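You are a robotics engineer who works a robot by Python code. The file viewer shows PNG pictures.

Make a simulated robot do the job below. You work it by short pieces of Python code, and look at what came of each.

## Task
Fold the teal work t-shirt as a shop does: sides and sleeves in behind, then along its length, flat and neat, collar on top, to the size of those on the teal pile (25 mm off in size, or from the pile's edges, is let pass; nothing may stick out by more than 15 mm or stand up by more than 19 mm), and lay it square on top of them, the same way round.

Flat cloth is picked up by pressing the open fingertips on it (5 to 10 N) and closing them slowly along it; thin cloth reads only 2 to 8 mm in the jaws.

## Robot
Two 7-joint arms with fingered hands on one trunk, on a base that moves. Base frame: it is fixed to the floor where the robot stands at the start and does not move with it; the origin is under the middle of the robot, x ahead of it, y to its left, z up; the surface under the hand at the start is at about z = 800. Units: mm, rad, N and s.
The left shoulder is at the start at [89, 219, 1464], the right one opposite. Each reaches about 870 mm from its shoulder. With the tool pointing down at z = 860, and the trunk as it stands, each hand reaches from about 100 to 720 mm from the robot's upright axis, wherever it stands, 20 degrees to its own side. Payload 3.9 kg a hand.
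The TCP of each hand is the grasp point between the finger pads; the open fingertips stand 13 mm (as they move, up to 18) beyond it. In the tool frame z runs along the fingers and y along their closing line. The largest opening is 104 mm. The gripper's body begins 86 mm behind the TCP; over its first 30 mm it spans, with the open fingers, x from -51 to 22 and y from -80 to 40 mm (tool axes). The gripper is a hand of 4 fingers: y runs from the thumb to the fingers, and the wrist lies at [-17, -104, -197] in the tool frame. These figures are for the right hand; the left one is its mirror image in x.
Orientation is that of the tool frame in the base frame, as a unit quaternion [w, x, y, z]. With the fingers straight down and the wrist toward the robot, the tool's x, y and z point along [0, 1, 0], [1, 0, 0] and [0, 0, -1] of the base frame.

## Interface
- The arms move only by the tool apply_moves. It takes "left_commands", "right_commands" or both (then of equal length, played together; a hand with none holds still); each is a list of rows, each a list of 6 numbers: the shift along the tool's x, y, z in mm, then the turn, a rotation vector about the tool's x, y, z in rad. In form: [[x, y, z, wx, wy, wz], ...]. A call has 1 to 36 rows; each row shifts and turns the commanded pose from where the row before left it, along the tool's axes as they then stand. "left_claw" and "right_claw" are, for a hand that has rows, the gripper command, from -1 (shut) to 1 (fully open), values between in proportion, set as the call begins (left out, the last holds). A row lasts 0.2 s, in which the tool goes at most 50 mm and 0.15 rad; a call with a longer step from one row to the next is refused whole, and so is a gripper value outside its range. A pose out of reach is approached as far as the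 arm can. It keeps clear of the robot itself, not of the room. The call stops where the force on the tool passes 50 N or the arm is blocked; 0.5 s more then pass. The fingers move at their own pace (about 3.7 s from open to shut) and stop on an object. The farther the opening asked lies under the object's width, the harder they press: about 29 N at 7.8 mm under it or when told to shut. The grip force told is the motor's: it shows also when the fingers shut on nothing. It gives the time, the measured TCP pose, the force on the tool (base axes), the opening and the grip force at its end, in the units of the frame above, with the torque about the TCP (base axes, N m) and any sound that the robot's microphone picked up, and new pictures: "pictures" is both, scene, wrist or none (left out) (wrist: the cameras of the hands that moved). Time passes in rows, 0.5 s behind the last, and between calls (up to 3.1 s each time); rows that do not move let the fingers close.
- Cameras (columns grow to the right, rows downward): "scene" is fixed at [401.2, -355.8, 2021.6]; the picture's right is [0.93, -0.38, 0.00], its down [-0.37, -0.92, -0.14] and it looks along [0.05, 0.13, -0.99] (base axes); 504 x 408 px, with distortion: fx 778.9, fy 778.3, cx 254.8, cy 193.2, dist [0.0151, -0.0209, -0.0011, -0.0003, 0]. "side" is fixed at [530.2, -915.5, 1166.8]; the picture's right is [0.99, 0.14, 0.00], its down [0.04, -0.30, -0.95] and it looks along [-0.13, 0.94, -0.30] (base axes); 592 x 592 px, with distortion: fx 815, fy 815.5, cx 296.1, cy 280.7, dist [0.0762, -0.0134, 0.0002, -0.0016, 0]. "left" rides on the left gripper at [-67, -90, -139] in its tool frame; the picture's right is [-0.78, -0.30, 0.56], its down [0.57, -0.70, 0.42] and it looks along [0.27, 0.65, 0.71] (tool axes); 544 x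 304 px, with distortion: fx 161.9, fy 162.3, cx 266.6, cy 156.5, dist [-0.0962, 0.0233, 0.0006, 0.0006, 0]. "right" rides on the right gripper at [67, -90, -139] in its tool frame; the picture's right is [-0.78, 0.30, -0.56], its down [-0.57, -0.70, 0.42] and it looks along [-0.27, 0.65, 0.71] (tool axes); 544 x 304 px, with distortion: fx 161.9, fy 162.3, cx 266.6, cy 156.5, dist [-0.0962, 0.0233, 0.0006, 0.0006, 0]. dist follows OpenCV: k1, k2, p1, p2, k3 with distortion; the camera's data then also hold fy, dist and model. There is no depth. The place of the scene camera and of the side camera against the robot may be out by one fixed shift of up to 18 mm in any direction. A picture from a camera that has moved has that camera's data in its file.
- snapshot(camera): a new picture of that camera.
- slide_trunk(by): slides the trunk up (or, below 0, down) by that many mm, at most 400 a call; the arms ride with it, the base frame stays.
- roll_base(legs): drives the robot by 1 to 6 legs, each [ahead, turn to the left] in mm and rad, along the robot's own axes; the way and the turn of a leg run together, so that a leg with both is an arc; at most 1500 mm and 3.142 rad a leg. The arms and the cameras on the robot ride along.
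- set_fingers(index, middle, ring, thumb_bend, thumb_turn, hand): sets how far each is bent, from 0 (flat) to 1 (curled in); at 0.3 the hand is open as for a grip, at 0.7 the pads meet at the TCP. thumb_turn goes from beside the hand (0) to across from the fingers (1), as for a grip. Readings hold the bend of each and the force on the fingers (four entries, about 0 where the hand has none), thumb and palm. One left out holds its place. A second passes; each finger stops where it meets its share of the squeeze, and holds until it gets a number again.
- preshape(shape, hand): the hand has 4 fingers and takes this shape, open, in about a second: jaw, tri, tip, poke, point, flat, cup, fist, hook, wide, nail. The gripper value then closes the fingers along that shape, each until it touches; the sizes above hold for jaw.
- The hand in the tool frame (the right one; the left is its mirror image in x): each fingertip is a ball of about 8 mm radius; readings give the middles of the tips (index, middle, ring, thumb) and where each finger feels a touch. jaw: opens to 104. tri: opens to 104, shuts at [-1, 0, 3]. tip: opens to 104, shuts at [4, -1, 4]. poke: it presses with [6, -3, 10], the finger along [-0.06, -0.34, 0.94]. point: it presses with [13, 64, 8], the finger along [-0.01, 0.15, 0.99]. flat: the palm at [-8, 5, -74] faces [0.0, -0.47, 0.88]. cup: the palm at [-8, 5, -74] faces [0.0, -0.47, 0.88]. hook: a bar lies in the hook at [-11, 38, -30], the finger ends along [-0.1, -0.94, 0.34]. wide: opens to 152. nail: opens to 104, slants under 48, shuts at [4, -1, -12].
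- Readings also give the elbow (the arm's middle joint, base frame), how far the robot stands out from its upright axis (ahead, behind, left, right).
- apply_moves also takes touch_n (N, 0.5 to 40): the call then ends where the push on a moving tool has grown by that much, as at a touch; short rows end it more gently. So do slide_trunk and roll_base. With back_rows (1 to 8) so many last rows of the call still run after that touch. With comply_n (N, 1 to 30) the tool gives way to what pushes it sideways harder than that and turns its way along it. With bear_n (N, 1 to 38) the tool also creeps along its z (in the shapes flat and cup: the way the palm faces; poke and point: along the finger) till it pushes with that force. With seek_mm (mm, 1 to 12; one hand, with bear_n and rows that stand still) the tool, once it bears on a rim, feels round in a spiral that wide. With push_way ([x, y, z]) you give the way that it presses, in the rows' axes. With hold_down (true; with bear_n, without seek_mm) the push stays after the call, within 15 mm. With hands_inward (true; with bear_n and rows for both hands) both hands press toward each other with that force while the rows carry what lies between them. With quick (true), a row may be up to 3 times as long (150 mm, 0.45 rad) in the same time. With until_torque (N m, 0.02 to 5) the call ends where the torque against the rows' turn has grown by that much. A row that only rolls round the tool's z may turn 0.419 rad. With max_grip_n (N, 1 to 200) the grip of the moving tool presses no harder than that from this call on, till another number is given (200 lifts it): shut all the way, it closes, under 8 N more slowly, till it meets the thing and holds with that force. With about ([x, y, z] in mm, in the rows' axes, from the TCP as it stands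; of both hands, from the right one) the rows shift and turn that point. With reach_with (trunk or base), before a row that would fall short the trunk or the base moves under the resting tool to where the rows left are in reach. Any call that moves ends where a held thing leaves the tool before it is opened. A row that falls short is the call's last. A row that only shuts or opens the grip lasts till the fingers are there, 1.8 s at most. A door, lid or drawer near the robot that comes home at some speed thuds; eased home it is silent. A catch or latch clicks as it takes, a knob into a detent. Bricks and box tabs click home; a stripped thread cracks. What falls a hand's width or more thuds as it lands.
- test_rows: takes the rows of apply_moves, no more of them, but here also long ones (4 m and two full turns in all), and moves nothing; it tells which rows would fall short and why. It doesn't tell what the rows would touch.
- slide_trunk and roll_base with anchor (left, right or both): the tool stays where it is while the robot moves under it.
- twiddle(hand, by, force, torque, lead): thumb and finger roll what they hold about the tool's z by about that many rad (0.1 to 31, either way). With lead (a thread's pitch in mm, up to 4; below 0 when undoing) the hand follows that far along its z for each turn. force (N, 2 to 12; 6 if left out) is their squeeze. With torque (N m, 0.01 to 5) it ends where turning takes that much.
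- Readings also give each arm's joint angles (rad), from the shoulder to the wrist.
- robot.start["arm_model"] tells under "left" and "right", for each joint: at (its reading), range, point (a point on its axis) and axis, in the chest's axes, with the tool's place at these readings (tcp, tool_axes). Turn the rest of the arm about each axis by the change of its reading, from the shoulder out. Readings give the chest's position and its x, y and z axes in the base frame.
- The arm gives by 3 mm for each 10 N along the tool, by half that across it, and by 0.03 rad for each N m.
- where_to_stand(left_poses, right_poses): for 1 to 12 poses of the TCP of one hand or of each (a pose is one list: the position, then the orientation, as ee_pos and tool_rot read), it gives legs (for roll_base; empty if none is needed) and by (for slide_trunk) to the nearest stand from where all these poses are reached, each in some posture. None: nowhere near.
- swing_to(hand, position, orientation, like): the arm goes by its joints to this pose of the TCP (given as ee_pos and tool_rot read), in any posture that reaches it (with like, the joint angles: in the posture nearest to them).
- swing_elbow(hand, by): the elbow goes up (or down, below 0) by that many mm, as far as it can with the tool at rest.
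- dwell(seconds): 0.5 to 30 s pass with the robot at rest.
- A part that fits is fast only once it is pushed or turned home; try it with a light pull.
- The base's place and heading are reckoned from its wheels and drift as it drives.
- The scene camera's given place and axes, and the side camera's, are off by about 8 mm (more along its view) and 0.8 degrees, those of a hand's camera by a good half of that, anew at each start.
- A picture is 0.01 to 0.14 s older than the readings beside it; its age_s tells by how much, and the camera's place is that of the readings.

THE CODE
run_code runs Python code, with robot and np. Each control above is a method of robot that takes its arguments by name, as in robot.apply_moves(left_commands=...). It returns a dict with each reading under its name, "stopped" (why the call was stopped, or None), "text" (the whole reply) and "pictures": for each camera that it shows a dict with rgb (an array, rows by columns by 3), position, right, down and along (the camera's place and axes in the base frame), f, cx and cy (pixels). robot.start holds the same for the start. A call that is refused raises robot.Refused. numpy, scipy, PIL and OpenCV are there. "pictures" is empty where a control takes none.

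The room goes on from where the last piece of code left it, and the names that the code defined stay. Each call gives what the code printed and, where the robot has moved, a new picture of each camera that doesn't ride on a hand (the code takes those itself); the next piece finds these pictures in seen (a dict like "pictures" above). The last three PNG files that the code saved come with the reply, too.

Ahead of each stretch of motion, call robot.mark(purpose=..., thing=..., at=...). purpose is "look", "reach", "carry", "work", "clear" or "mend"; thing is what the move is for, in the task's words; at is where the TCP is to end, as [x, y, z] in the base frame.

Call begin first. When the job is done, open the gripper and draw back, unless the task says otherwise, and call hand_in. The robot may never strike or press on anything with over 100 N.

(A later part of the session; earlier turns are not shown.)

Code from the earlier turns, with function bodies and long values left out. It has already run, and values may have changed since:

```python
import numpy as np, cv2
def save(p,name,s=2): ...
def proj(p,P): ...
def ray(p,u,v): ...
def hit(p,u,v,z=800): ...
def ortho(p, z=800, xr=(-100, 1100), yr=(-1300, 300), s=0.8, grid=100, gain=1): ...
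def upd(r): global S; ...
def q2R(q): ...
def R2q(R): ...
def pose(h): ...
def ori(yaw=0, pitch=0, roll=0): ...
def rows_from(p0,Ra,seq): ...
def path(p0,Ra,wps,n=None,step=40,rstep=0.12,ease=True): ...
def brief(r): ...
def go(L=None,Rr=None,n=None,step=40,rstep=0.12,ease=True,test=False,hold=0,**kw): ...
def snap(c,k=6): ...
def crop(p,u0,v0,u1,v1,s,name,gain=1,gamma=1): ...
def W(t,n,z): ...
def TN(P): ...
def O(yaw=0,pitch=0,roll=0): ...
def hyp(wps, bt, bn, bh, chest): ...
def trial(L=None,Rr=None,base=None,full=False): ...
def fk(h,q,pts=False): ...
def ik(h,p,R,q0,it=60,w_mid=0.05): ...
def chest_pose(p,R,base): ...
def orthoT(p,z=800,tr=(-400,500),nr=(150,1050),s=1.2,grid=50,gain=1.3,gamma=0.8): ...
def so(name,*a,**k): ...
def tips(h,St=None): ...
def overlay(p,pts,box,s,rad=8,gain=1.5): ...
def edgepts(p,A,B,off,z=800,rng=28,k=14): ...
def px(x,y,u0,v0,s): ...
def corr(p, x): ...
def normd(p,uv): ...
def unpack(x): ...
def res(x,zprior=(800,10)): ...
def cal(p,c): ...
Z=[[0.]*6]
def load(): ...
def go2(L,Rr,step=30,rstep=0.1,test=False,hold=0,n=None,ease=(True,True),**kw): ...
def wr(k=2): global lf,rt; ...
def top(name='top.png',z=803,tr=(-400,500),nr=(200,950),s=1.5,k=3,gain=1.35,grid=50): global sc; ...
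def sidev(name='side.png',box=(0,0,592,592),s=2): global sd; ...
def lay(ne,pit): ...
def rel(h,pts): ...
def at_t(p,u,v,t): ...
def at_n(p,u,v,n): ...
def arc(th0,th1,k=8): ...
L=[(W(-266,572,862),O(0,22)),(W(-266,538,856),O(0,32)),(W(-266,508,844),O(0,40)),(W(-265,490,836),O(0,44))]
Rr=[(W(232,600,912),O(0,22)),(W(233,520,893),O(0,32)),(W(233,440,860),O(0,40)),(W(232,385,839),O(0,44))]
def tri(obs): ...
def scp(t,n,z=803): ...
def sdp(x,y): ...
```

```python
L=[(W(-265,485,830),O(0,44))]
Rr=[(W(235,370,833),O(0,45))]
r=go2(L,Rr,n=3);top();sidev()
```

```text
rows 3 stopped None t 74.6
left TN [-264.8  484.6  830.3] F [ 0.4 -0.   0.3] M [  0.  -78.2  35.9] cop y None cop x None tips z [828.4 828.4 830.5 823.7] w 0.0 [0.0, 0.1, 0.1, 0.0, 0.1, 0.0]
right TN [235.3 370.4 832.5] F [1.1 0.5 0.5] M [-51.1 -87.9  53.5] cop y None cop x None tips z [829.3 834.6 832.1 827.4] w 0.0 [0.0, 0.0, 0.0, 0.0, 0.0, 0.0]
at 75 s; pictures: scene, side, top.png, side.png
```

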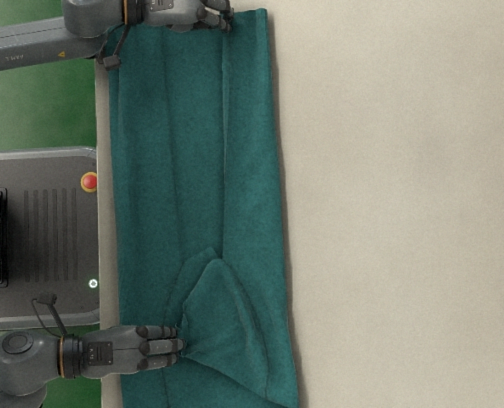

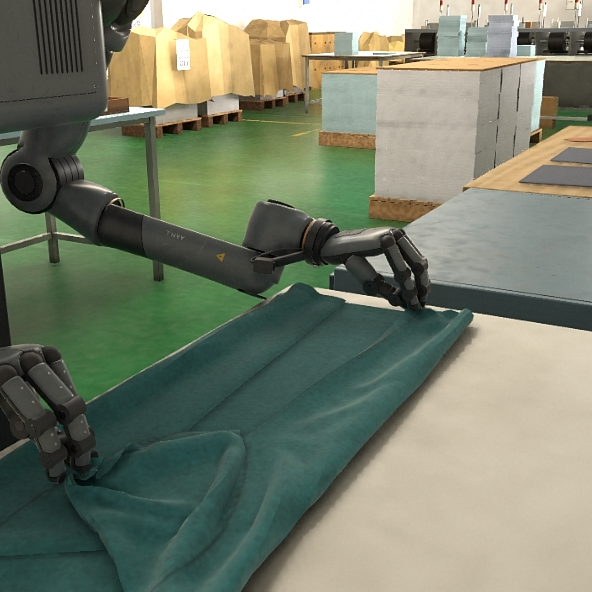

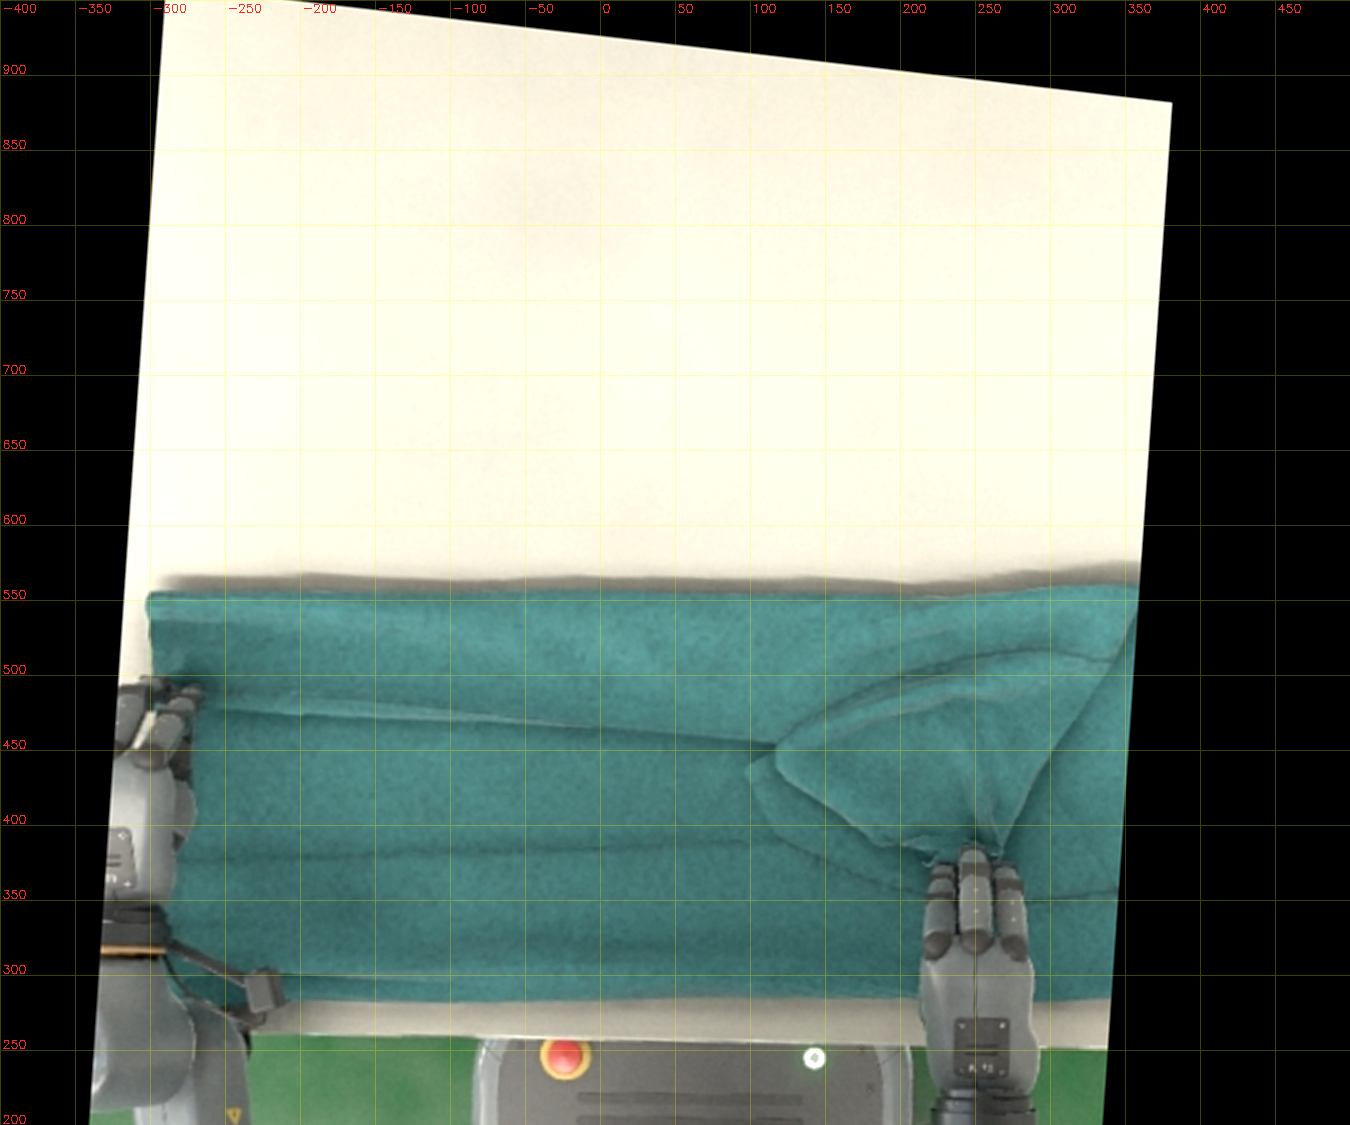

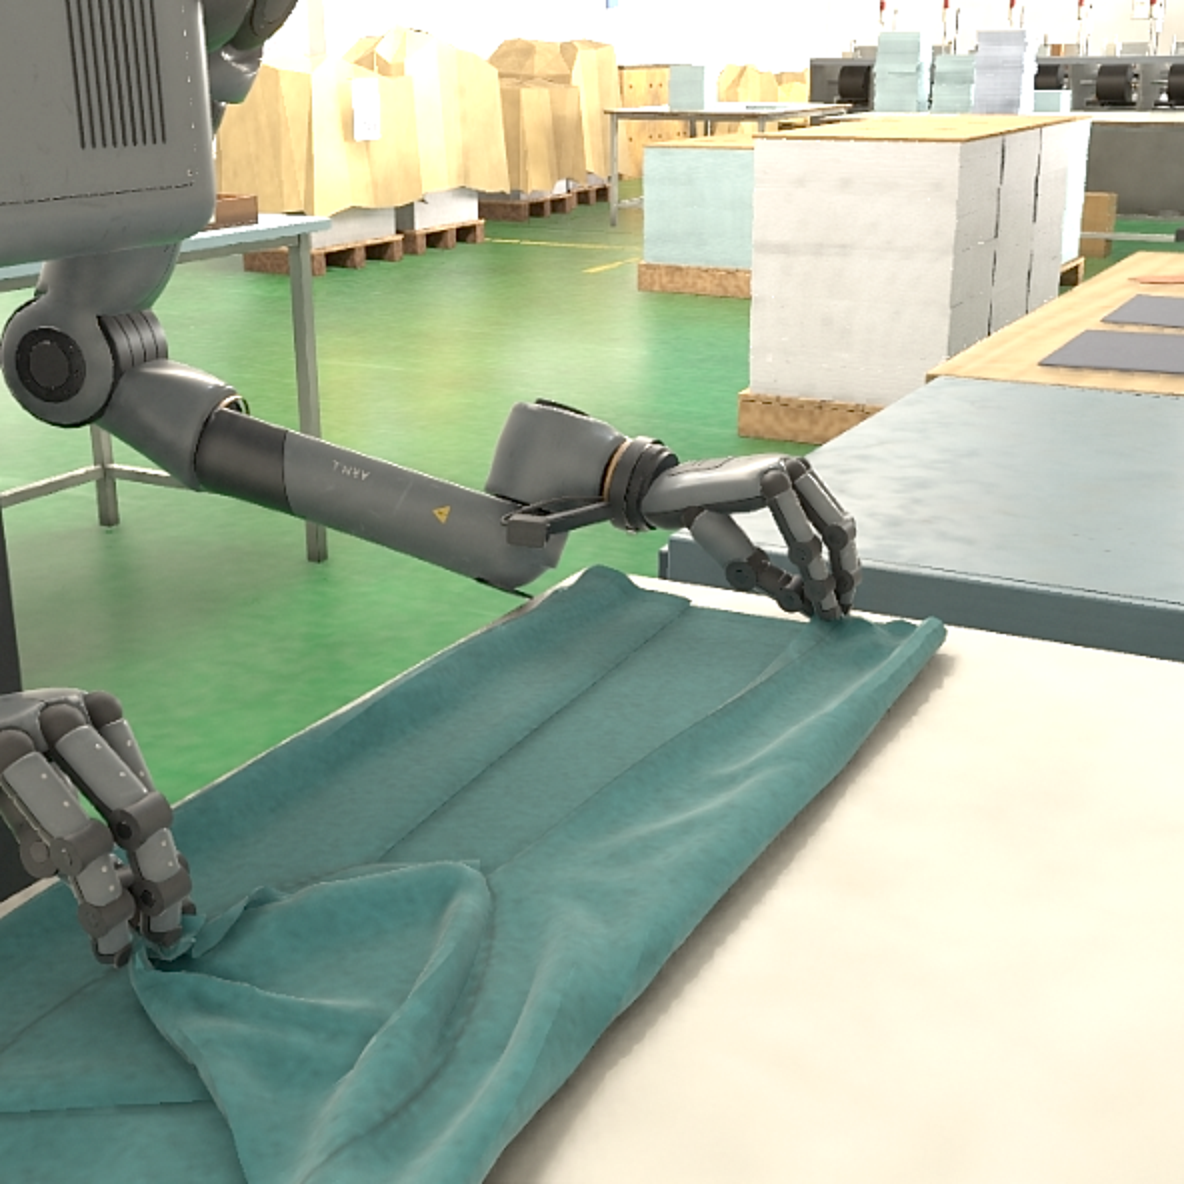

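```python
robot.mark(purpose='clear',thing='teal work t-shirt, second fold',at=[float(x) for x in W(300,350,930)])
L=[(W(-265,476,835),O(0,44)),(W(-268,460,850),O(0,42)),(W(-282,448,875),O(0,36)),(W(-300,440,905),O(0,30)),(W(-315,436,925),O(0,25))]
Rr=[(W(235,362,837),O(0,44)),(W(238,348,851),O(0,41)),(W(255,342,876),O(0,35)),(W(288,346,905),O(0,29)),(W(320,356,925),O(0,24))]
a=dict(left_commands=Z*4+rel('left',L),right_commands=Z*4+rel('right',Rr))
t=robot.test_rows(**a)['text'];print(t)
if 'every row' in t:
    r=upd(robot.apply_moves(**a,left_claw=-0.45,right_claw=-0.45));brief(r);top();sidev();wr()
```

```text
every row is in reach
left fingertips at the last pose, as now bent (base frame): [[515.0, 144.0, 921.0], [524.0, 160.0, 921.0], [526.0, 179.0, 924.0], [512.0, 156.0, 919.0]]
right fingertips at the last pose, as now bent (base frame): [[231.0, -413.0, 923.0], [235.0, -434.0, 924.0], [220.0, -448.0, 925.0], [226.0, -422.0, 922.0]]
stopped: None
left pos [516.3 151.7 924.5] F [0.1, 0.5, -0.2] w 29.0 gf 0.0
right pos [ 229.9 -420.9  925.3] F [0.6, 0.4, -0.1] w 26.8 gf 0.1
base [-0.3, -0.4, -0.352] chest [0.0, 0.1, 1221.8] t 78.7
at 79 s; pictures: scene, side, top.png, side.png, wrists.png
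```

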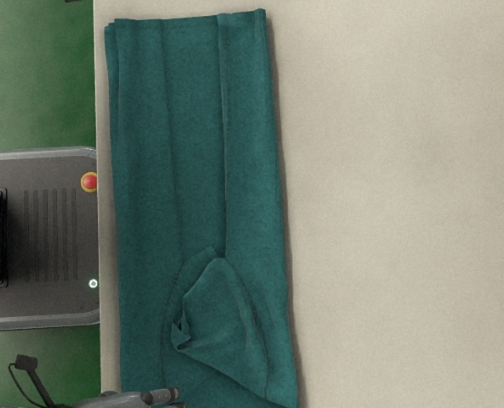

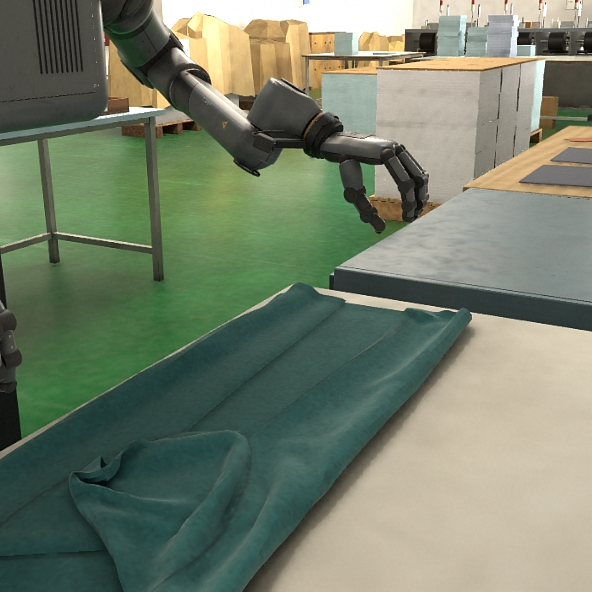

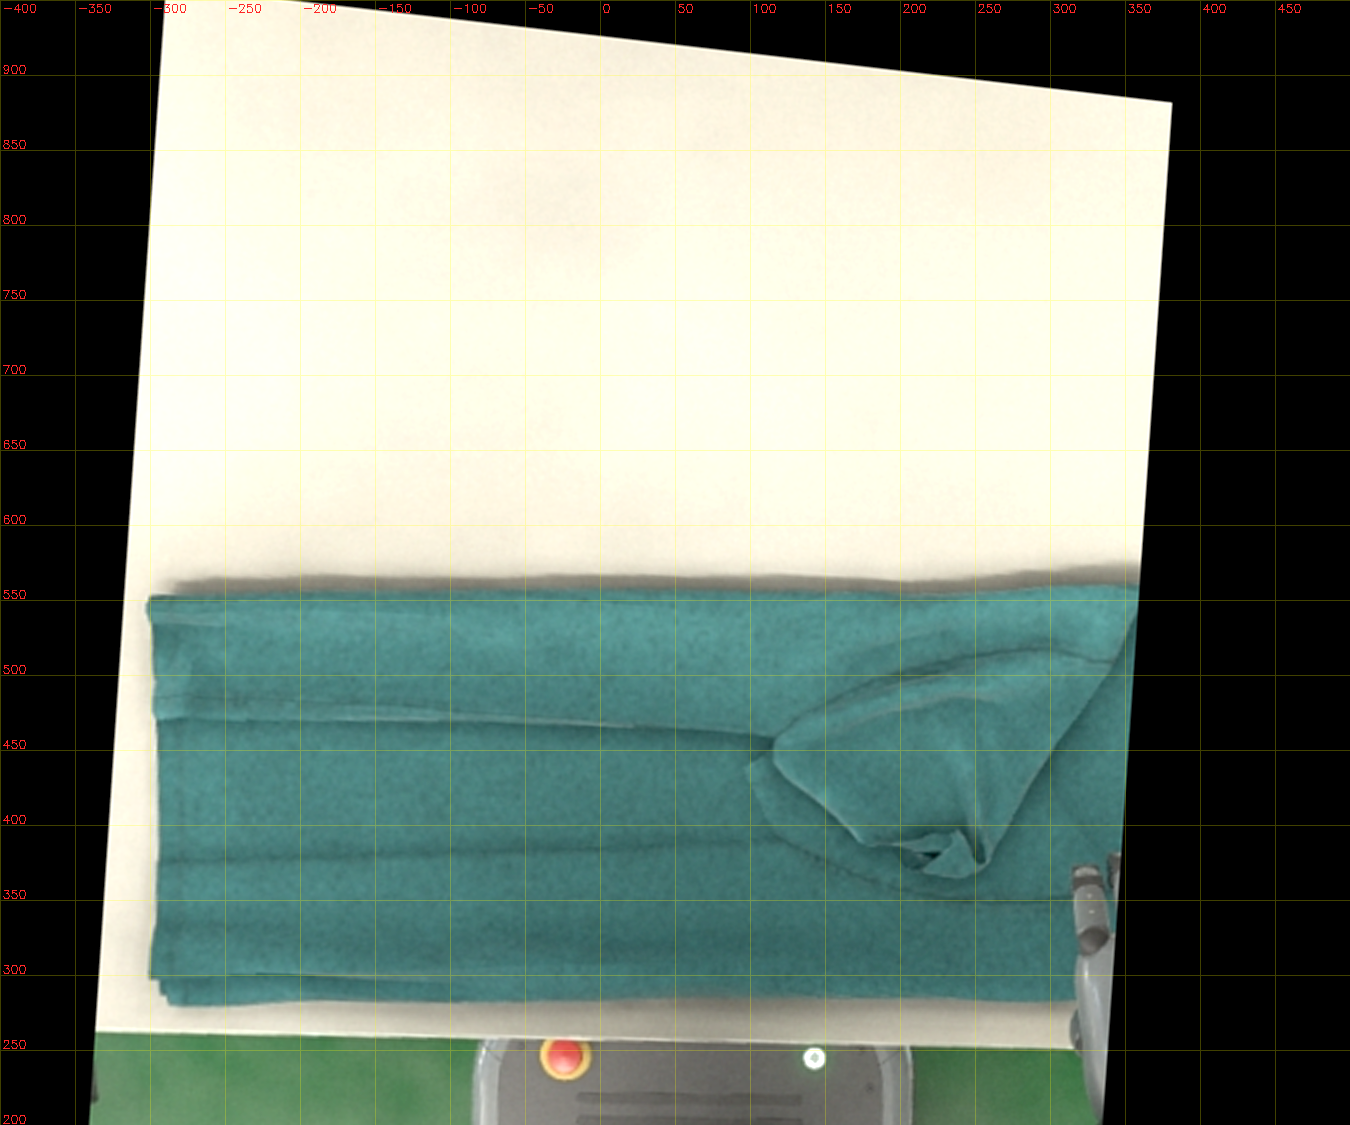

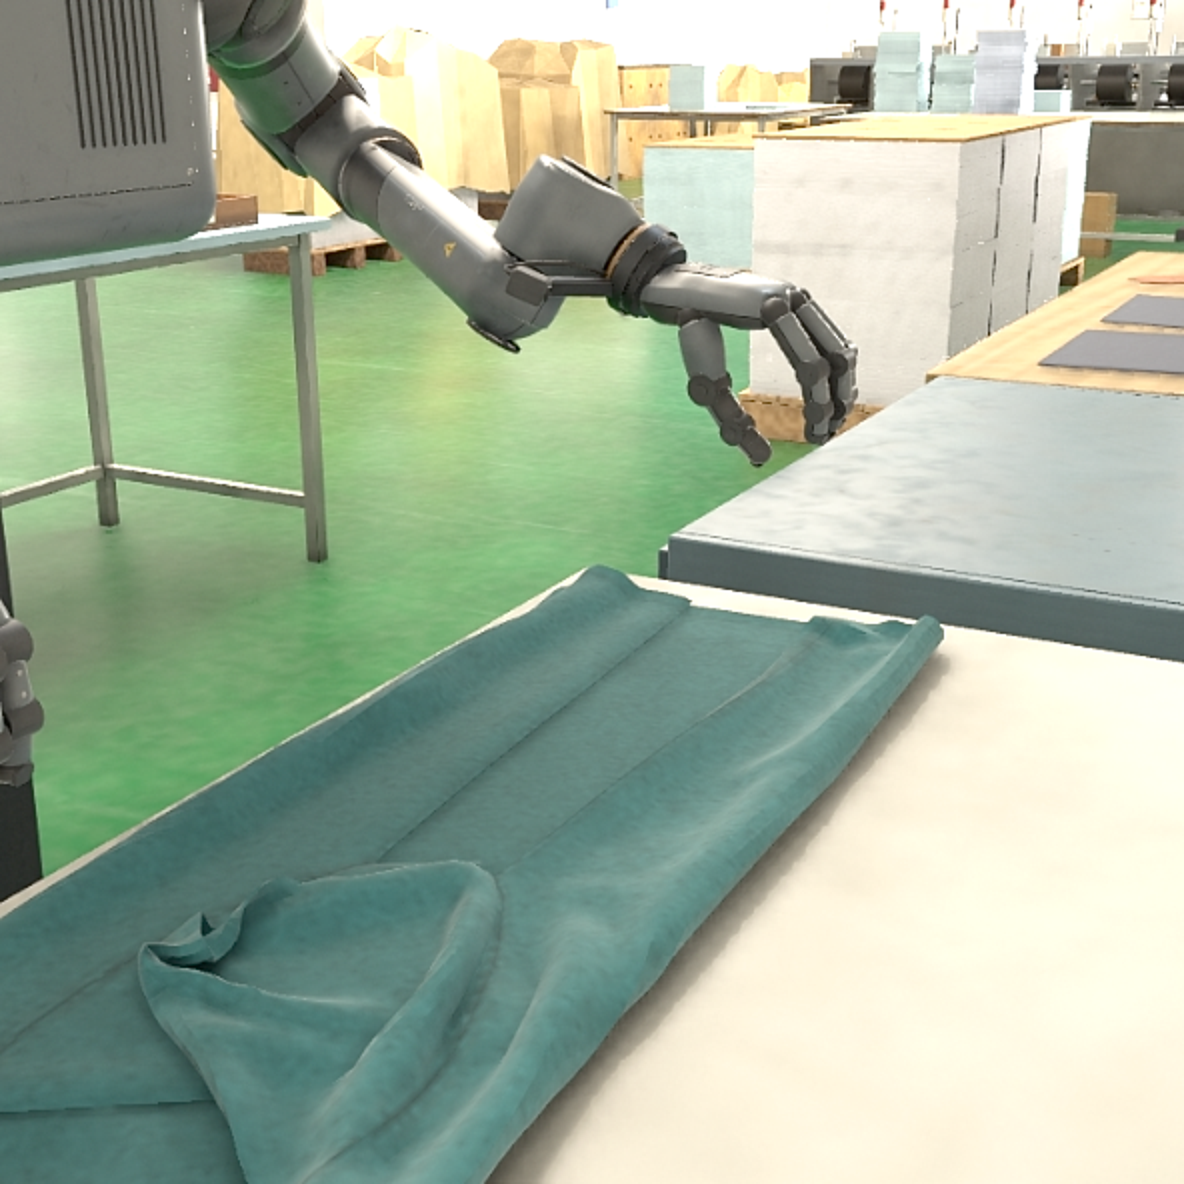

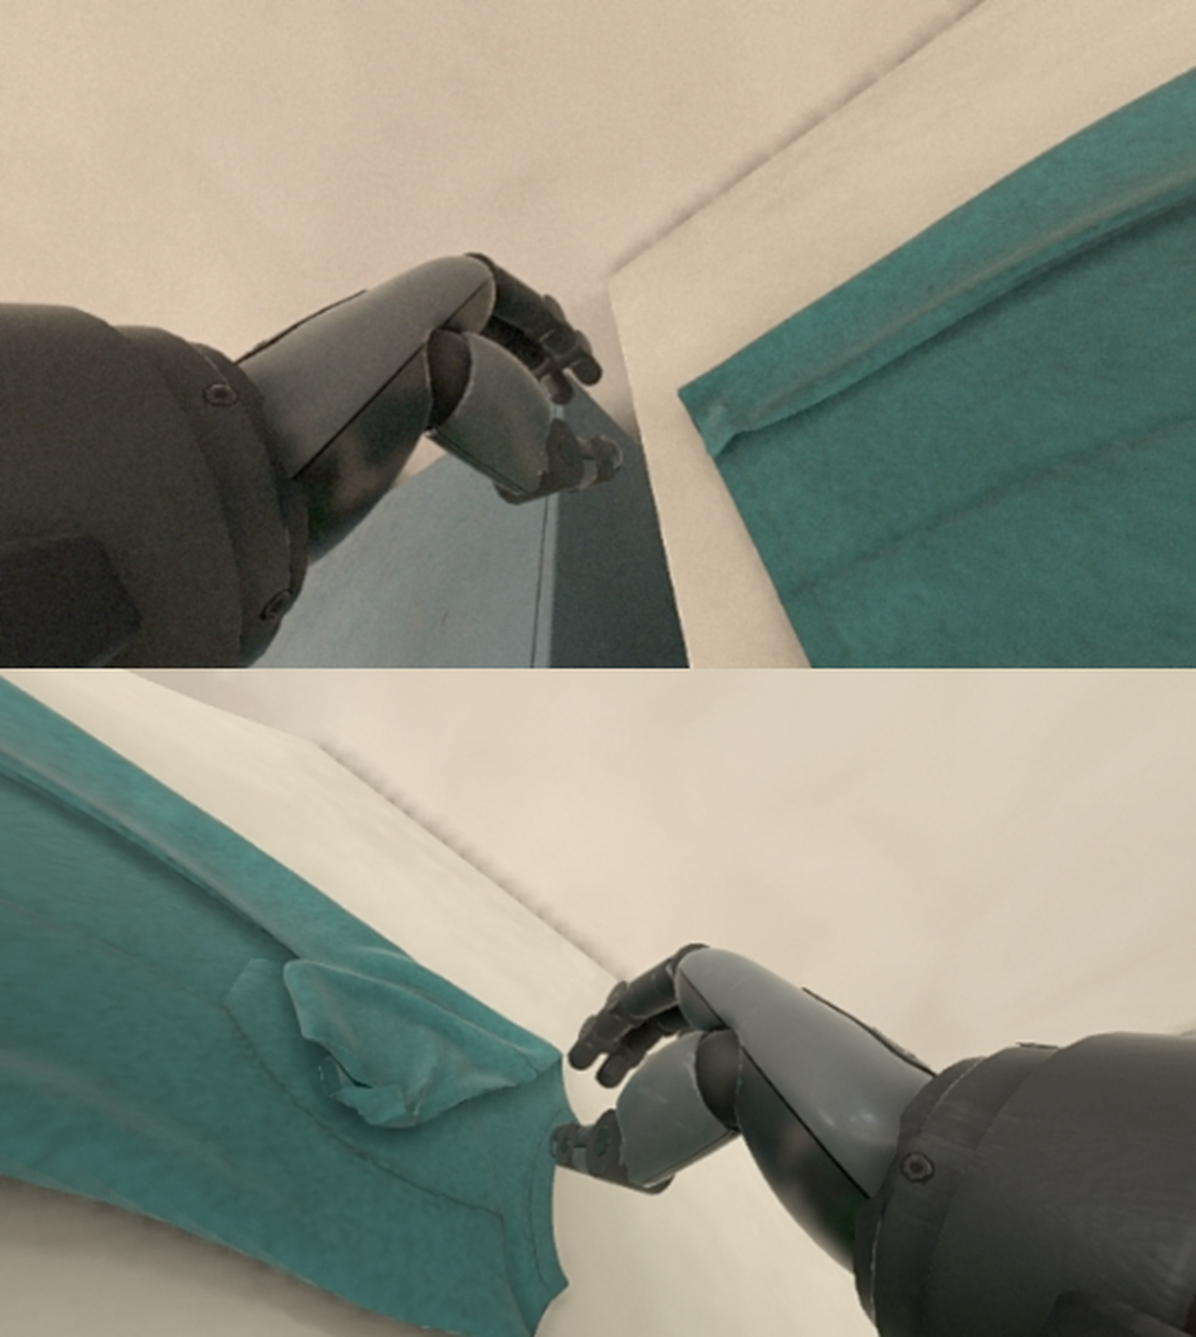

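```python
def f3(nL=340,nR=500,pl=-15,pr=40,hmax=1060):
    L=[(W(-300,400,930),O(-45,5)),(W(-282,nL,880),O(-90,0)),(W(-282,nL,812),O(-90,0)),(W(-120,nL,980),O(-90,0)),(W(40,nL,hmax),O(-90,pl/3)),(W(200,nL,950),O(-90,pl*2/3)),(W(345,nL,835),O(-90,pl)),(W(385,nL,850),O(-90,pl))]
    Rr=[(W(50,450,930),O(45,5)),(W(-282,nR,880),O(90,0)),(W(-282,nR,812),O(90,0)),(W(-120,nR,980),O(90,pr/4)),(W(40,nR,hmax),O(90,pr/2)),(W(200,nR,950),O(90,pr*3/4)),(W(345,nR,835),O(90,pr)),(W(385,nR,850),O(90,pr))]
    return L,Rr
for b in [None,(0,0,0,1280),(0,0,0,1330),(40,0,0,1280),(0,50,0,1280),(0,-30,0,1280)]:
    trial(*f3(),base=b)
print(tri([scp(252,375),sdp(145,948)]),tri([scp(237,395),sdp(213,960)]),tri([scp(217,372),sdp(203,913)]))
```

```text
None left hand would fall short: row 4, 5, 6, 7, 8 (row 4: joint 4 at its end (1 is at the shoulder); short by 79.0 mm and 0.0 rad; no clear posture reaches the last pose from here; it does with the tool turned by [-0.489, 0.175, 0.0] rad about the base axes; with reach_with the robot looks for a place from which the rows are in reach)
right hand would fall short: row 1, 2 (row 1: joint 4 at its end (1 is at the shoulder); short by 180.0 mm and 0.524 rad; another posture of the arm reaches the last pose; with reach_with the robot looks for a place from which the rows are in reach)
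(0, 0, 0, 1280) left hand would fall short: row 7, 8 (row 7: the arm would meet the robot's body; short by 48.0 mm and 0.017 rad; no clear posture reaches the last pose from here; it does with the tool turned by [-0.489, 0.175, 0.0] rad about the base axes; with reach_with the robot looks for a place from which the rows are in reach)
right hand would fall short: row 3, 7, 8 (row 3: the arm would meet the robot's body; short by 24.0 mm and 0.0 rad; the last pose is in reach with the trunk moved by -200.0 mm; with reach_with the robot looks for a place from which the rows are in reach)
(0, 0, 0, 1330) left hand would fall short: row 7, 8 (row 7: the arm would meet the robot's body; short by 64.0 mm and 0.017 rad; no clear posture reaches the last pose from here; with reach_with the robot looks for a place from which the rows are in reach)
right hand would fall short: row 2, 3, 7, 8 (row 2: the arm would meet the robot's body; short by 3.0 mm and 0.0 rad; the last pose is in reach with the trunk moved by -250.0 mm; with reach_with the robot looks for a place from which the rows are in reach)
(40, 0, 0, 1280) left hand would fall short: row 7, 8 (row 7: the arm would meet the robot's body; short by 12.0 mm and 0.0 rad; no clear posture reaches the last pose from here; it does with the tool turned by [-0.244, 0.087, 0.0] rad about the base axes; with reach_with the robot looks for a place from which the rows are in reach)
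right hand would fall short: row 2, 3, 8 (row 2: the arm would meet the robot's body; short by 14.0 mm and 0.035 rad; the last pose is in reach with the trunk moved by -150.0 mm; with reach_with the robot looks for a place from which the rows are in reach)
(0, 50, 0, 1280) left hand would fall short: row 7, 8 (row 7: the arm would meet the robot's body; short by 51.0 mm and 0.017 rad; no clear posture reaches the last pose from here; it does with the tool turned by [-0.489, 0.175, 0.0] rad about the base axes; with reach_with the robot looks for a place from which the rows are in reach)
(0, -30, 0, 1280) left hand would fall short: row 7, 8 (row 7: the arm would meet the robot's body; short by 54.0 mm and 0.017 rad; no clear posture reaches the last pose from here; with reach_with the robot looks for a place from which the rows are in reach)
right hand would fall short: row 2, 3, 7, 8 (row 2: the arm would meet the robot's body; short by 3.0 mm and 0.0 rad; the last pose is in reach with the trunk moved by -100.0 mm; with reach_with the robot looks for a place from which the rows are in reach)
(array([251.6, 376.7, 824.5]), [0.4, 0.8]) (array([236.4, 396.4, 815.7]), [0.3, 0.5]) (array([216.4, 374.4, 821.3]), [0.4, 0.8])
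at 79 s; pictures: scene, side
```

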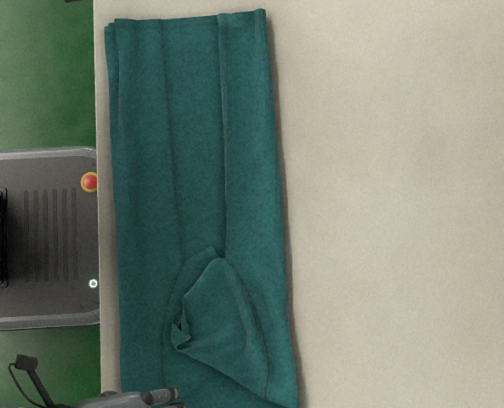

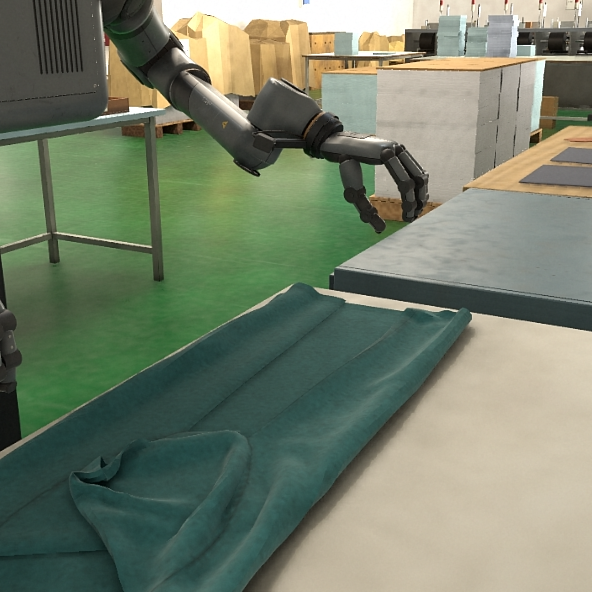

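```python
robot.mark(purpose='work',thing='teal work t-shirt: smooth the sleeve tip flat',at=[float(x) for x in W(228,345,818)])
Rr=[(W(255,395,880),O(0,8)),(W(229,404,840),O(0,2)),(W(228,398,820),O(0,2))]
t=go(Rr=Rr+[(W(228,345,818),O(0,6)),(W(240,335,850),O(0,12)),(W(290,345,900),O(0,20))],step=25,test=True)['text']
r=go(Rr=Rr,step=25,right_claw=-1);load();sidev('side.png',(0,300,330,592),4)
```

```text
15 every row is in reach
right fingertips at the last pose, as now bent (base frame): [[252.0, -387.0, 904.0], [245.0, -406.0, 904.0], [238.0, -425.0, 907.0], [208.0, -381.0, 889.0]]
stopped: None
left pos [516.3 151.7 924.4] F [0.2, 0.4, -0.1] w 29.0 gf 0.0
right pos [ 298.6 -347.7  819. ] F [-0.3, 0.0, 0.2] w 0.0 gf 28.7
base [-0.3, -0.4, -0.352] chest [0.2, -0.0, 1219.5] t 81.0
left TN [-315.3  436.   924.4] F [0.4 0.  0.1] M [-16.9 -68.2  34.1] cop y None cop x None tips z [930.8 929.6 932.5 911.5] w 29.0 [0.1, 0.0, 0.1, 0.0, 0.0, 0.1]
right TN [228.1 397.5 819. ] F [-0.1 -0.3 -0.2] M [-37.8  13.6  -9.4] cop y None cop x None tips z [815.2 816.4 818.6 817.7] w 0.0 [0.1, 0.1, 0.0, 0.0, 0.0, 0.0]
at 81 s; pictures: scene, side, side.png
```

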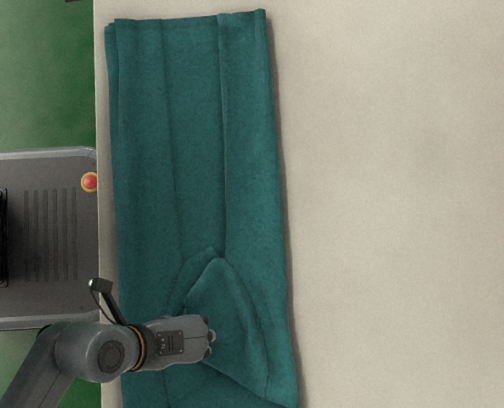

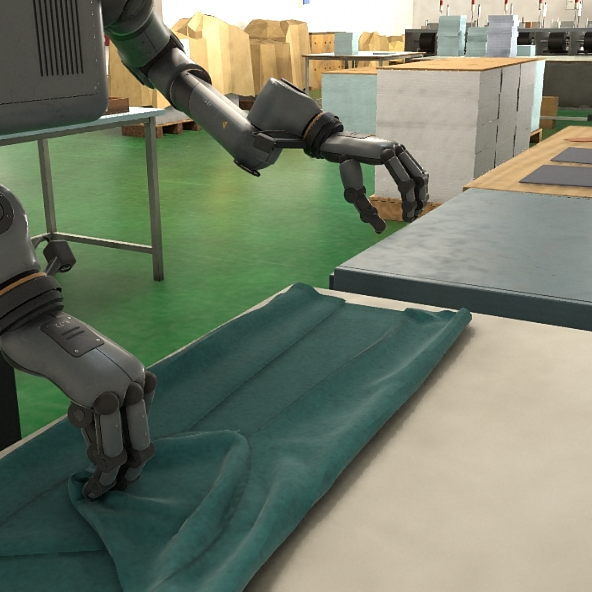

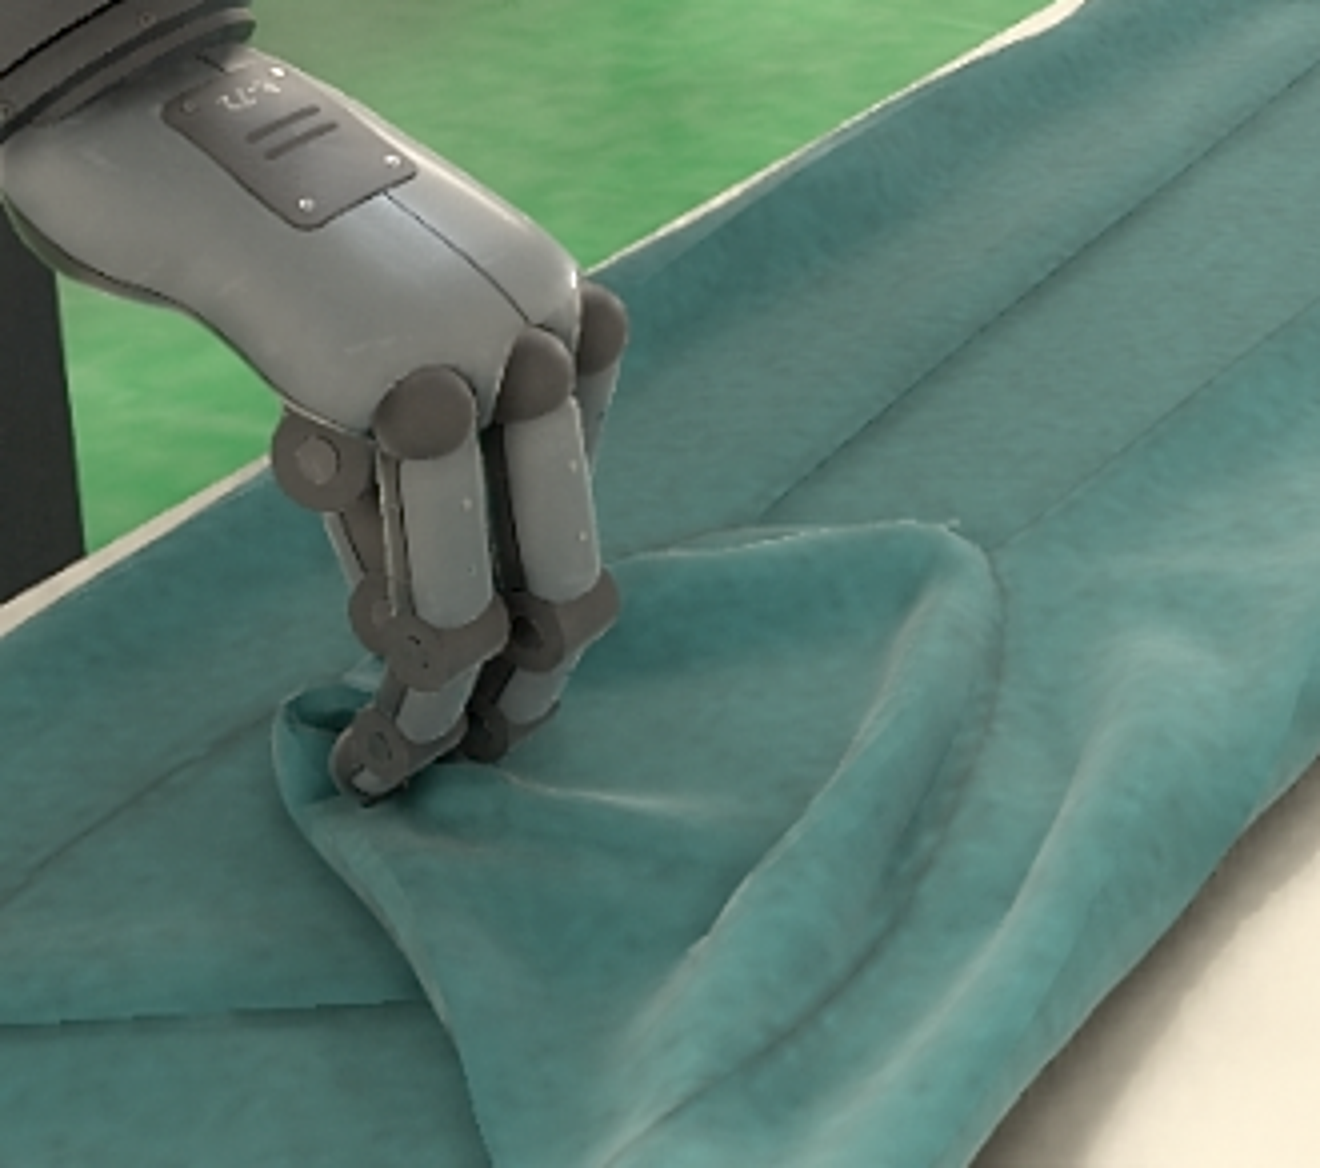

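```python
r=go(Rr=[(W(228,368,818),O(0,4))],n=4,ease=False);load();sidev('side.png',(0,300,330,592),4);top()
```

```text
stopped: None
left pos [516.3 151.8 924.5] F [0.2, 0.6, -0.3] w 29.0 gf 0.1
right pos [ 270.7 -337.9  818.5] F [0.7, -0.1, 0.2] w 0.0 gf 29.2
base [-0.3, -0.4, -0.352] chest [-0.1, -0.0, 1221.4] t 82.5
left TN [-315.4  436.   924.5] F [ 0.6 -0.1  0.3] M [-42.5 -87.6  47.1] cop y None cop x None tips z [930.9 929.7 932.6 911.6] w 29.0 [0.0, 0.0, 0.1, 0.0, 0.0, 0.1]
right TN [228.2 368.  818.5] F [ 0.1  0.7 -0.1] M [  6.1 -12.7  -0.9] cop y None cop x None tips z [814.8 815.8 817.4 817.1] w 0.0 [0.1, 0.0, 0.0, 0.0, 0.0, 0.0]
at 82 s; pictures: scene, side, side.png, top.png
```

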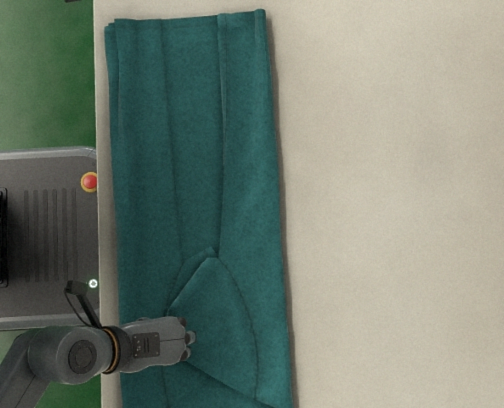

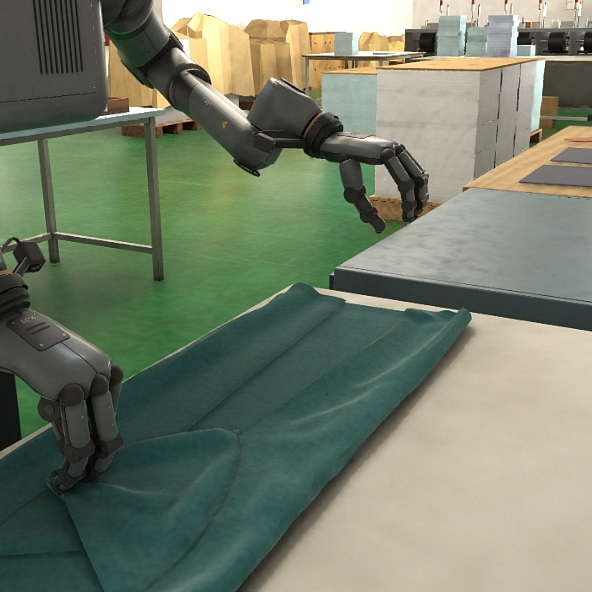

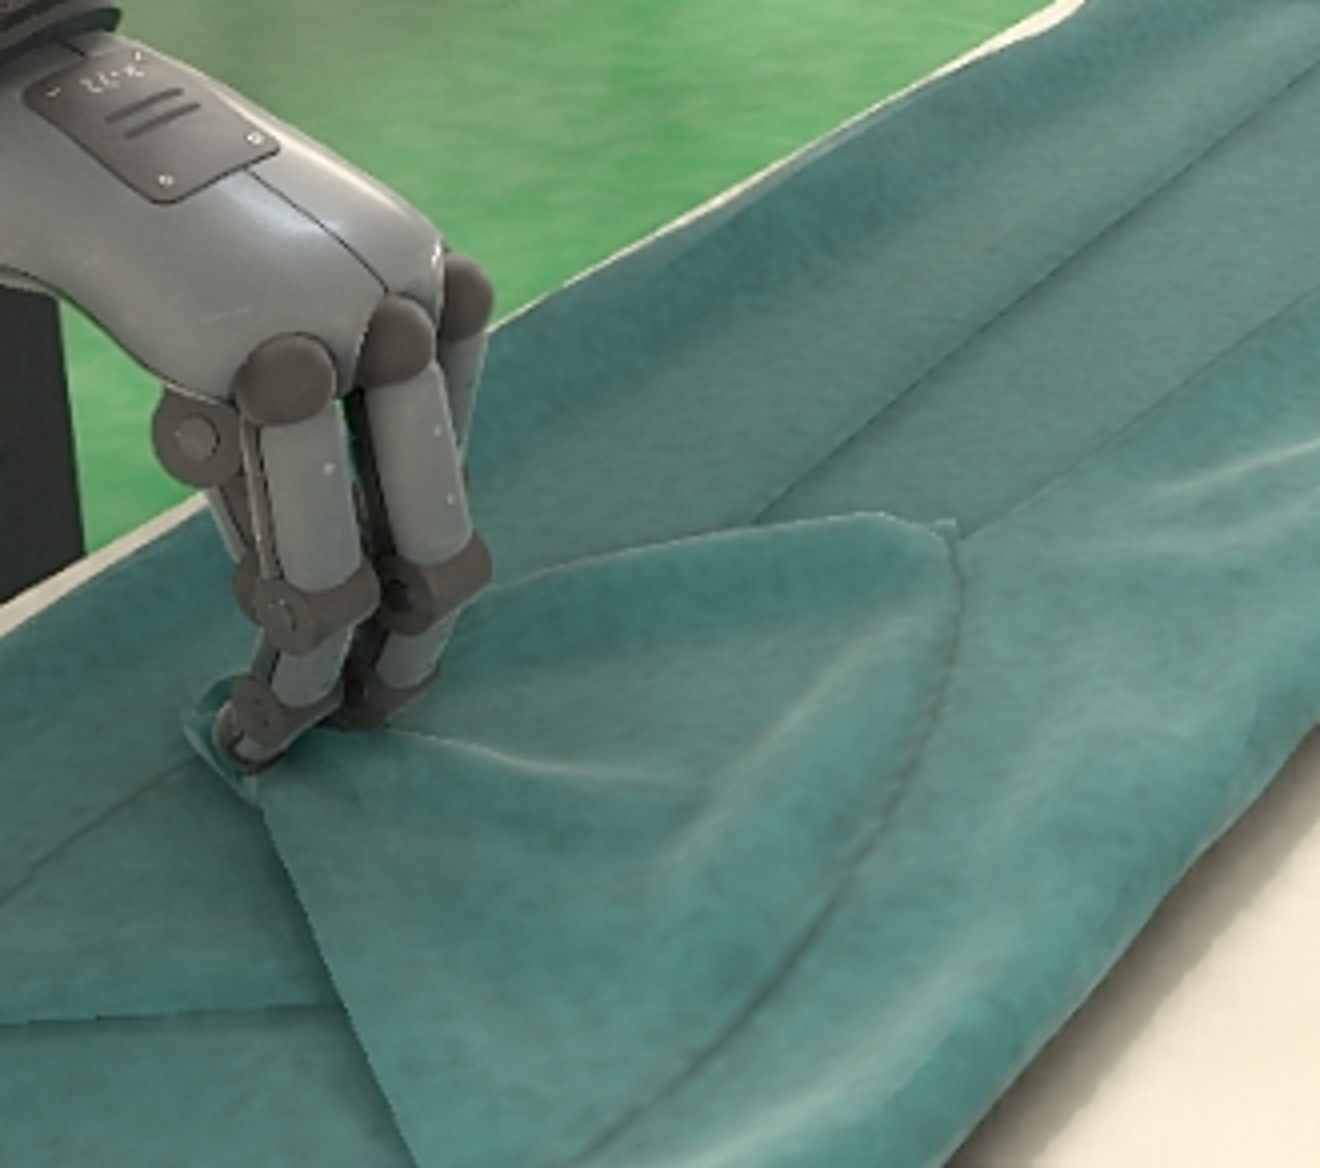

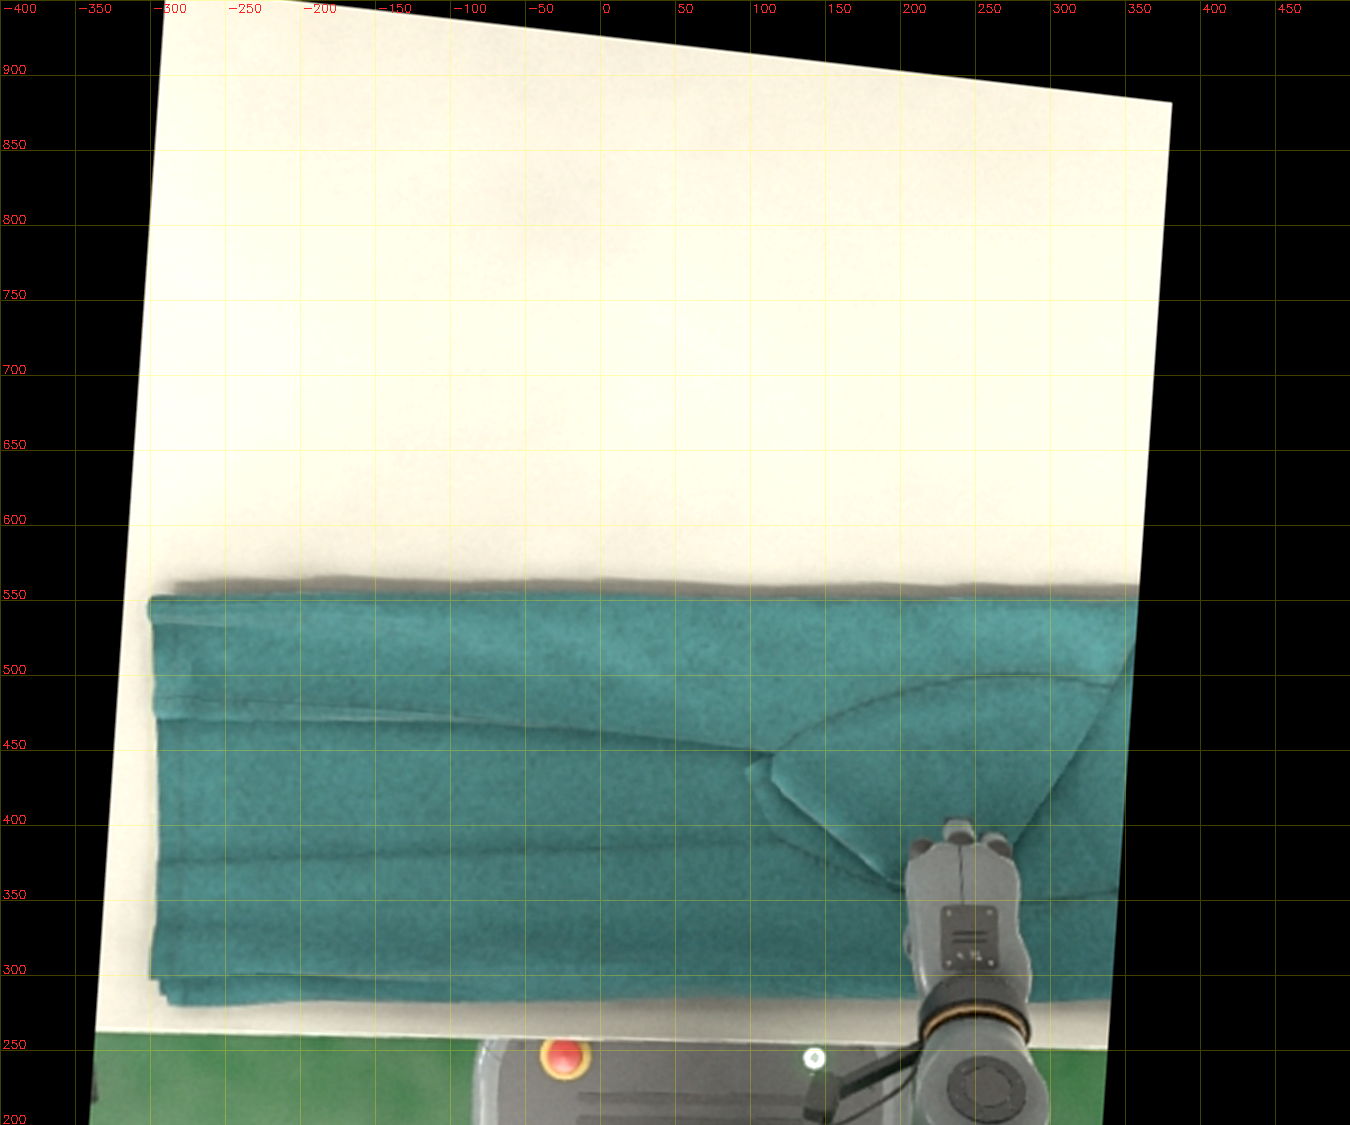

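```python
r=go(Rr=[(W(229,364,832),O(0,5)),(W(240,350,862),O(0,10)),(W(262,345,890),O(0,16))],n=5);load();sidev('side.png',(0,300,330,592),4);top();wr()
```

```text
stopped: None
left pos [516.6 151.7 924.3] F [0.3, 0.4, -0.3] w 29.0 gf 0.1
right pos [ 237.7 -362.1  889.5] F [0.6, 0.4, 0.0] w 0.0 gf 5.5
base [-0.3, -0.4, -0.352] chest [0.3, -0.2, 1221.7] t 83.9
left TN [-315.4  436.3  924.3] F [0.5 0.  0.3] M [-39.1 -70.5  33.2] cop y None cop x None tips z [930.6 929.5 932.3 911.4] w 29.0 [0.0, 0.1, 0.0, 0.0, 0.0, 0.0]
right TN [262.  344.9 889.5] F [0.6 0.4 0.1] M [ 26.8 -87.   37.6] cop y None cop x None tips z [886.5 887.  889.8 886.9] w 0.0 [0.0, 0.0, 0.1, 0.0, 0.1, 0.0]
at 84 s; pictures: scene, side, side.png, top.png, wrists.png
```

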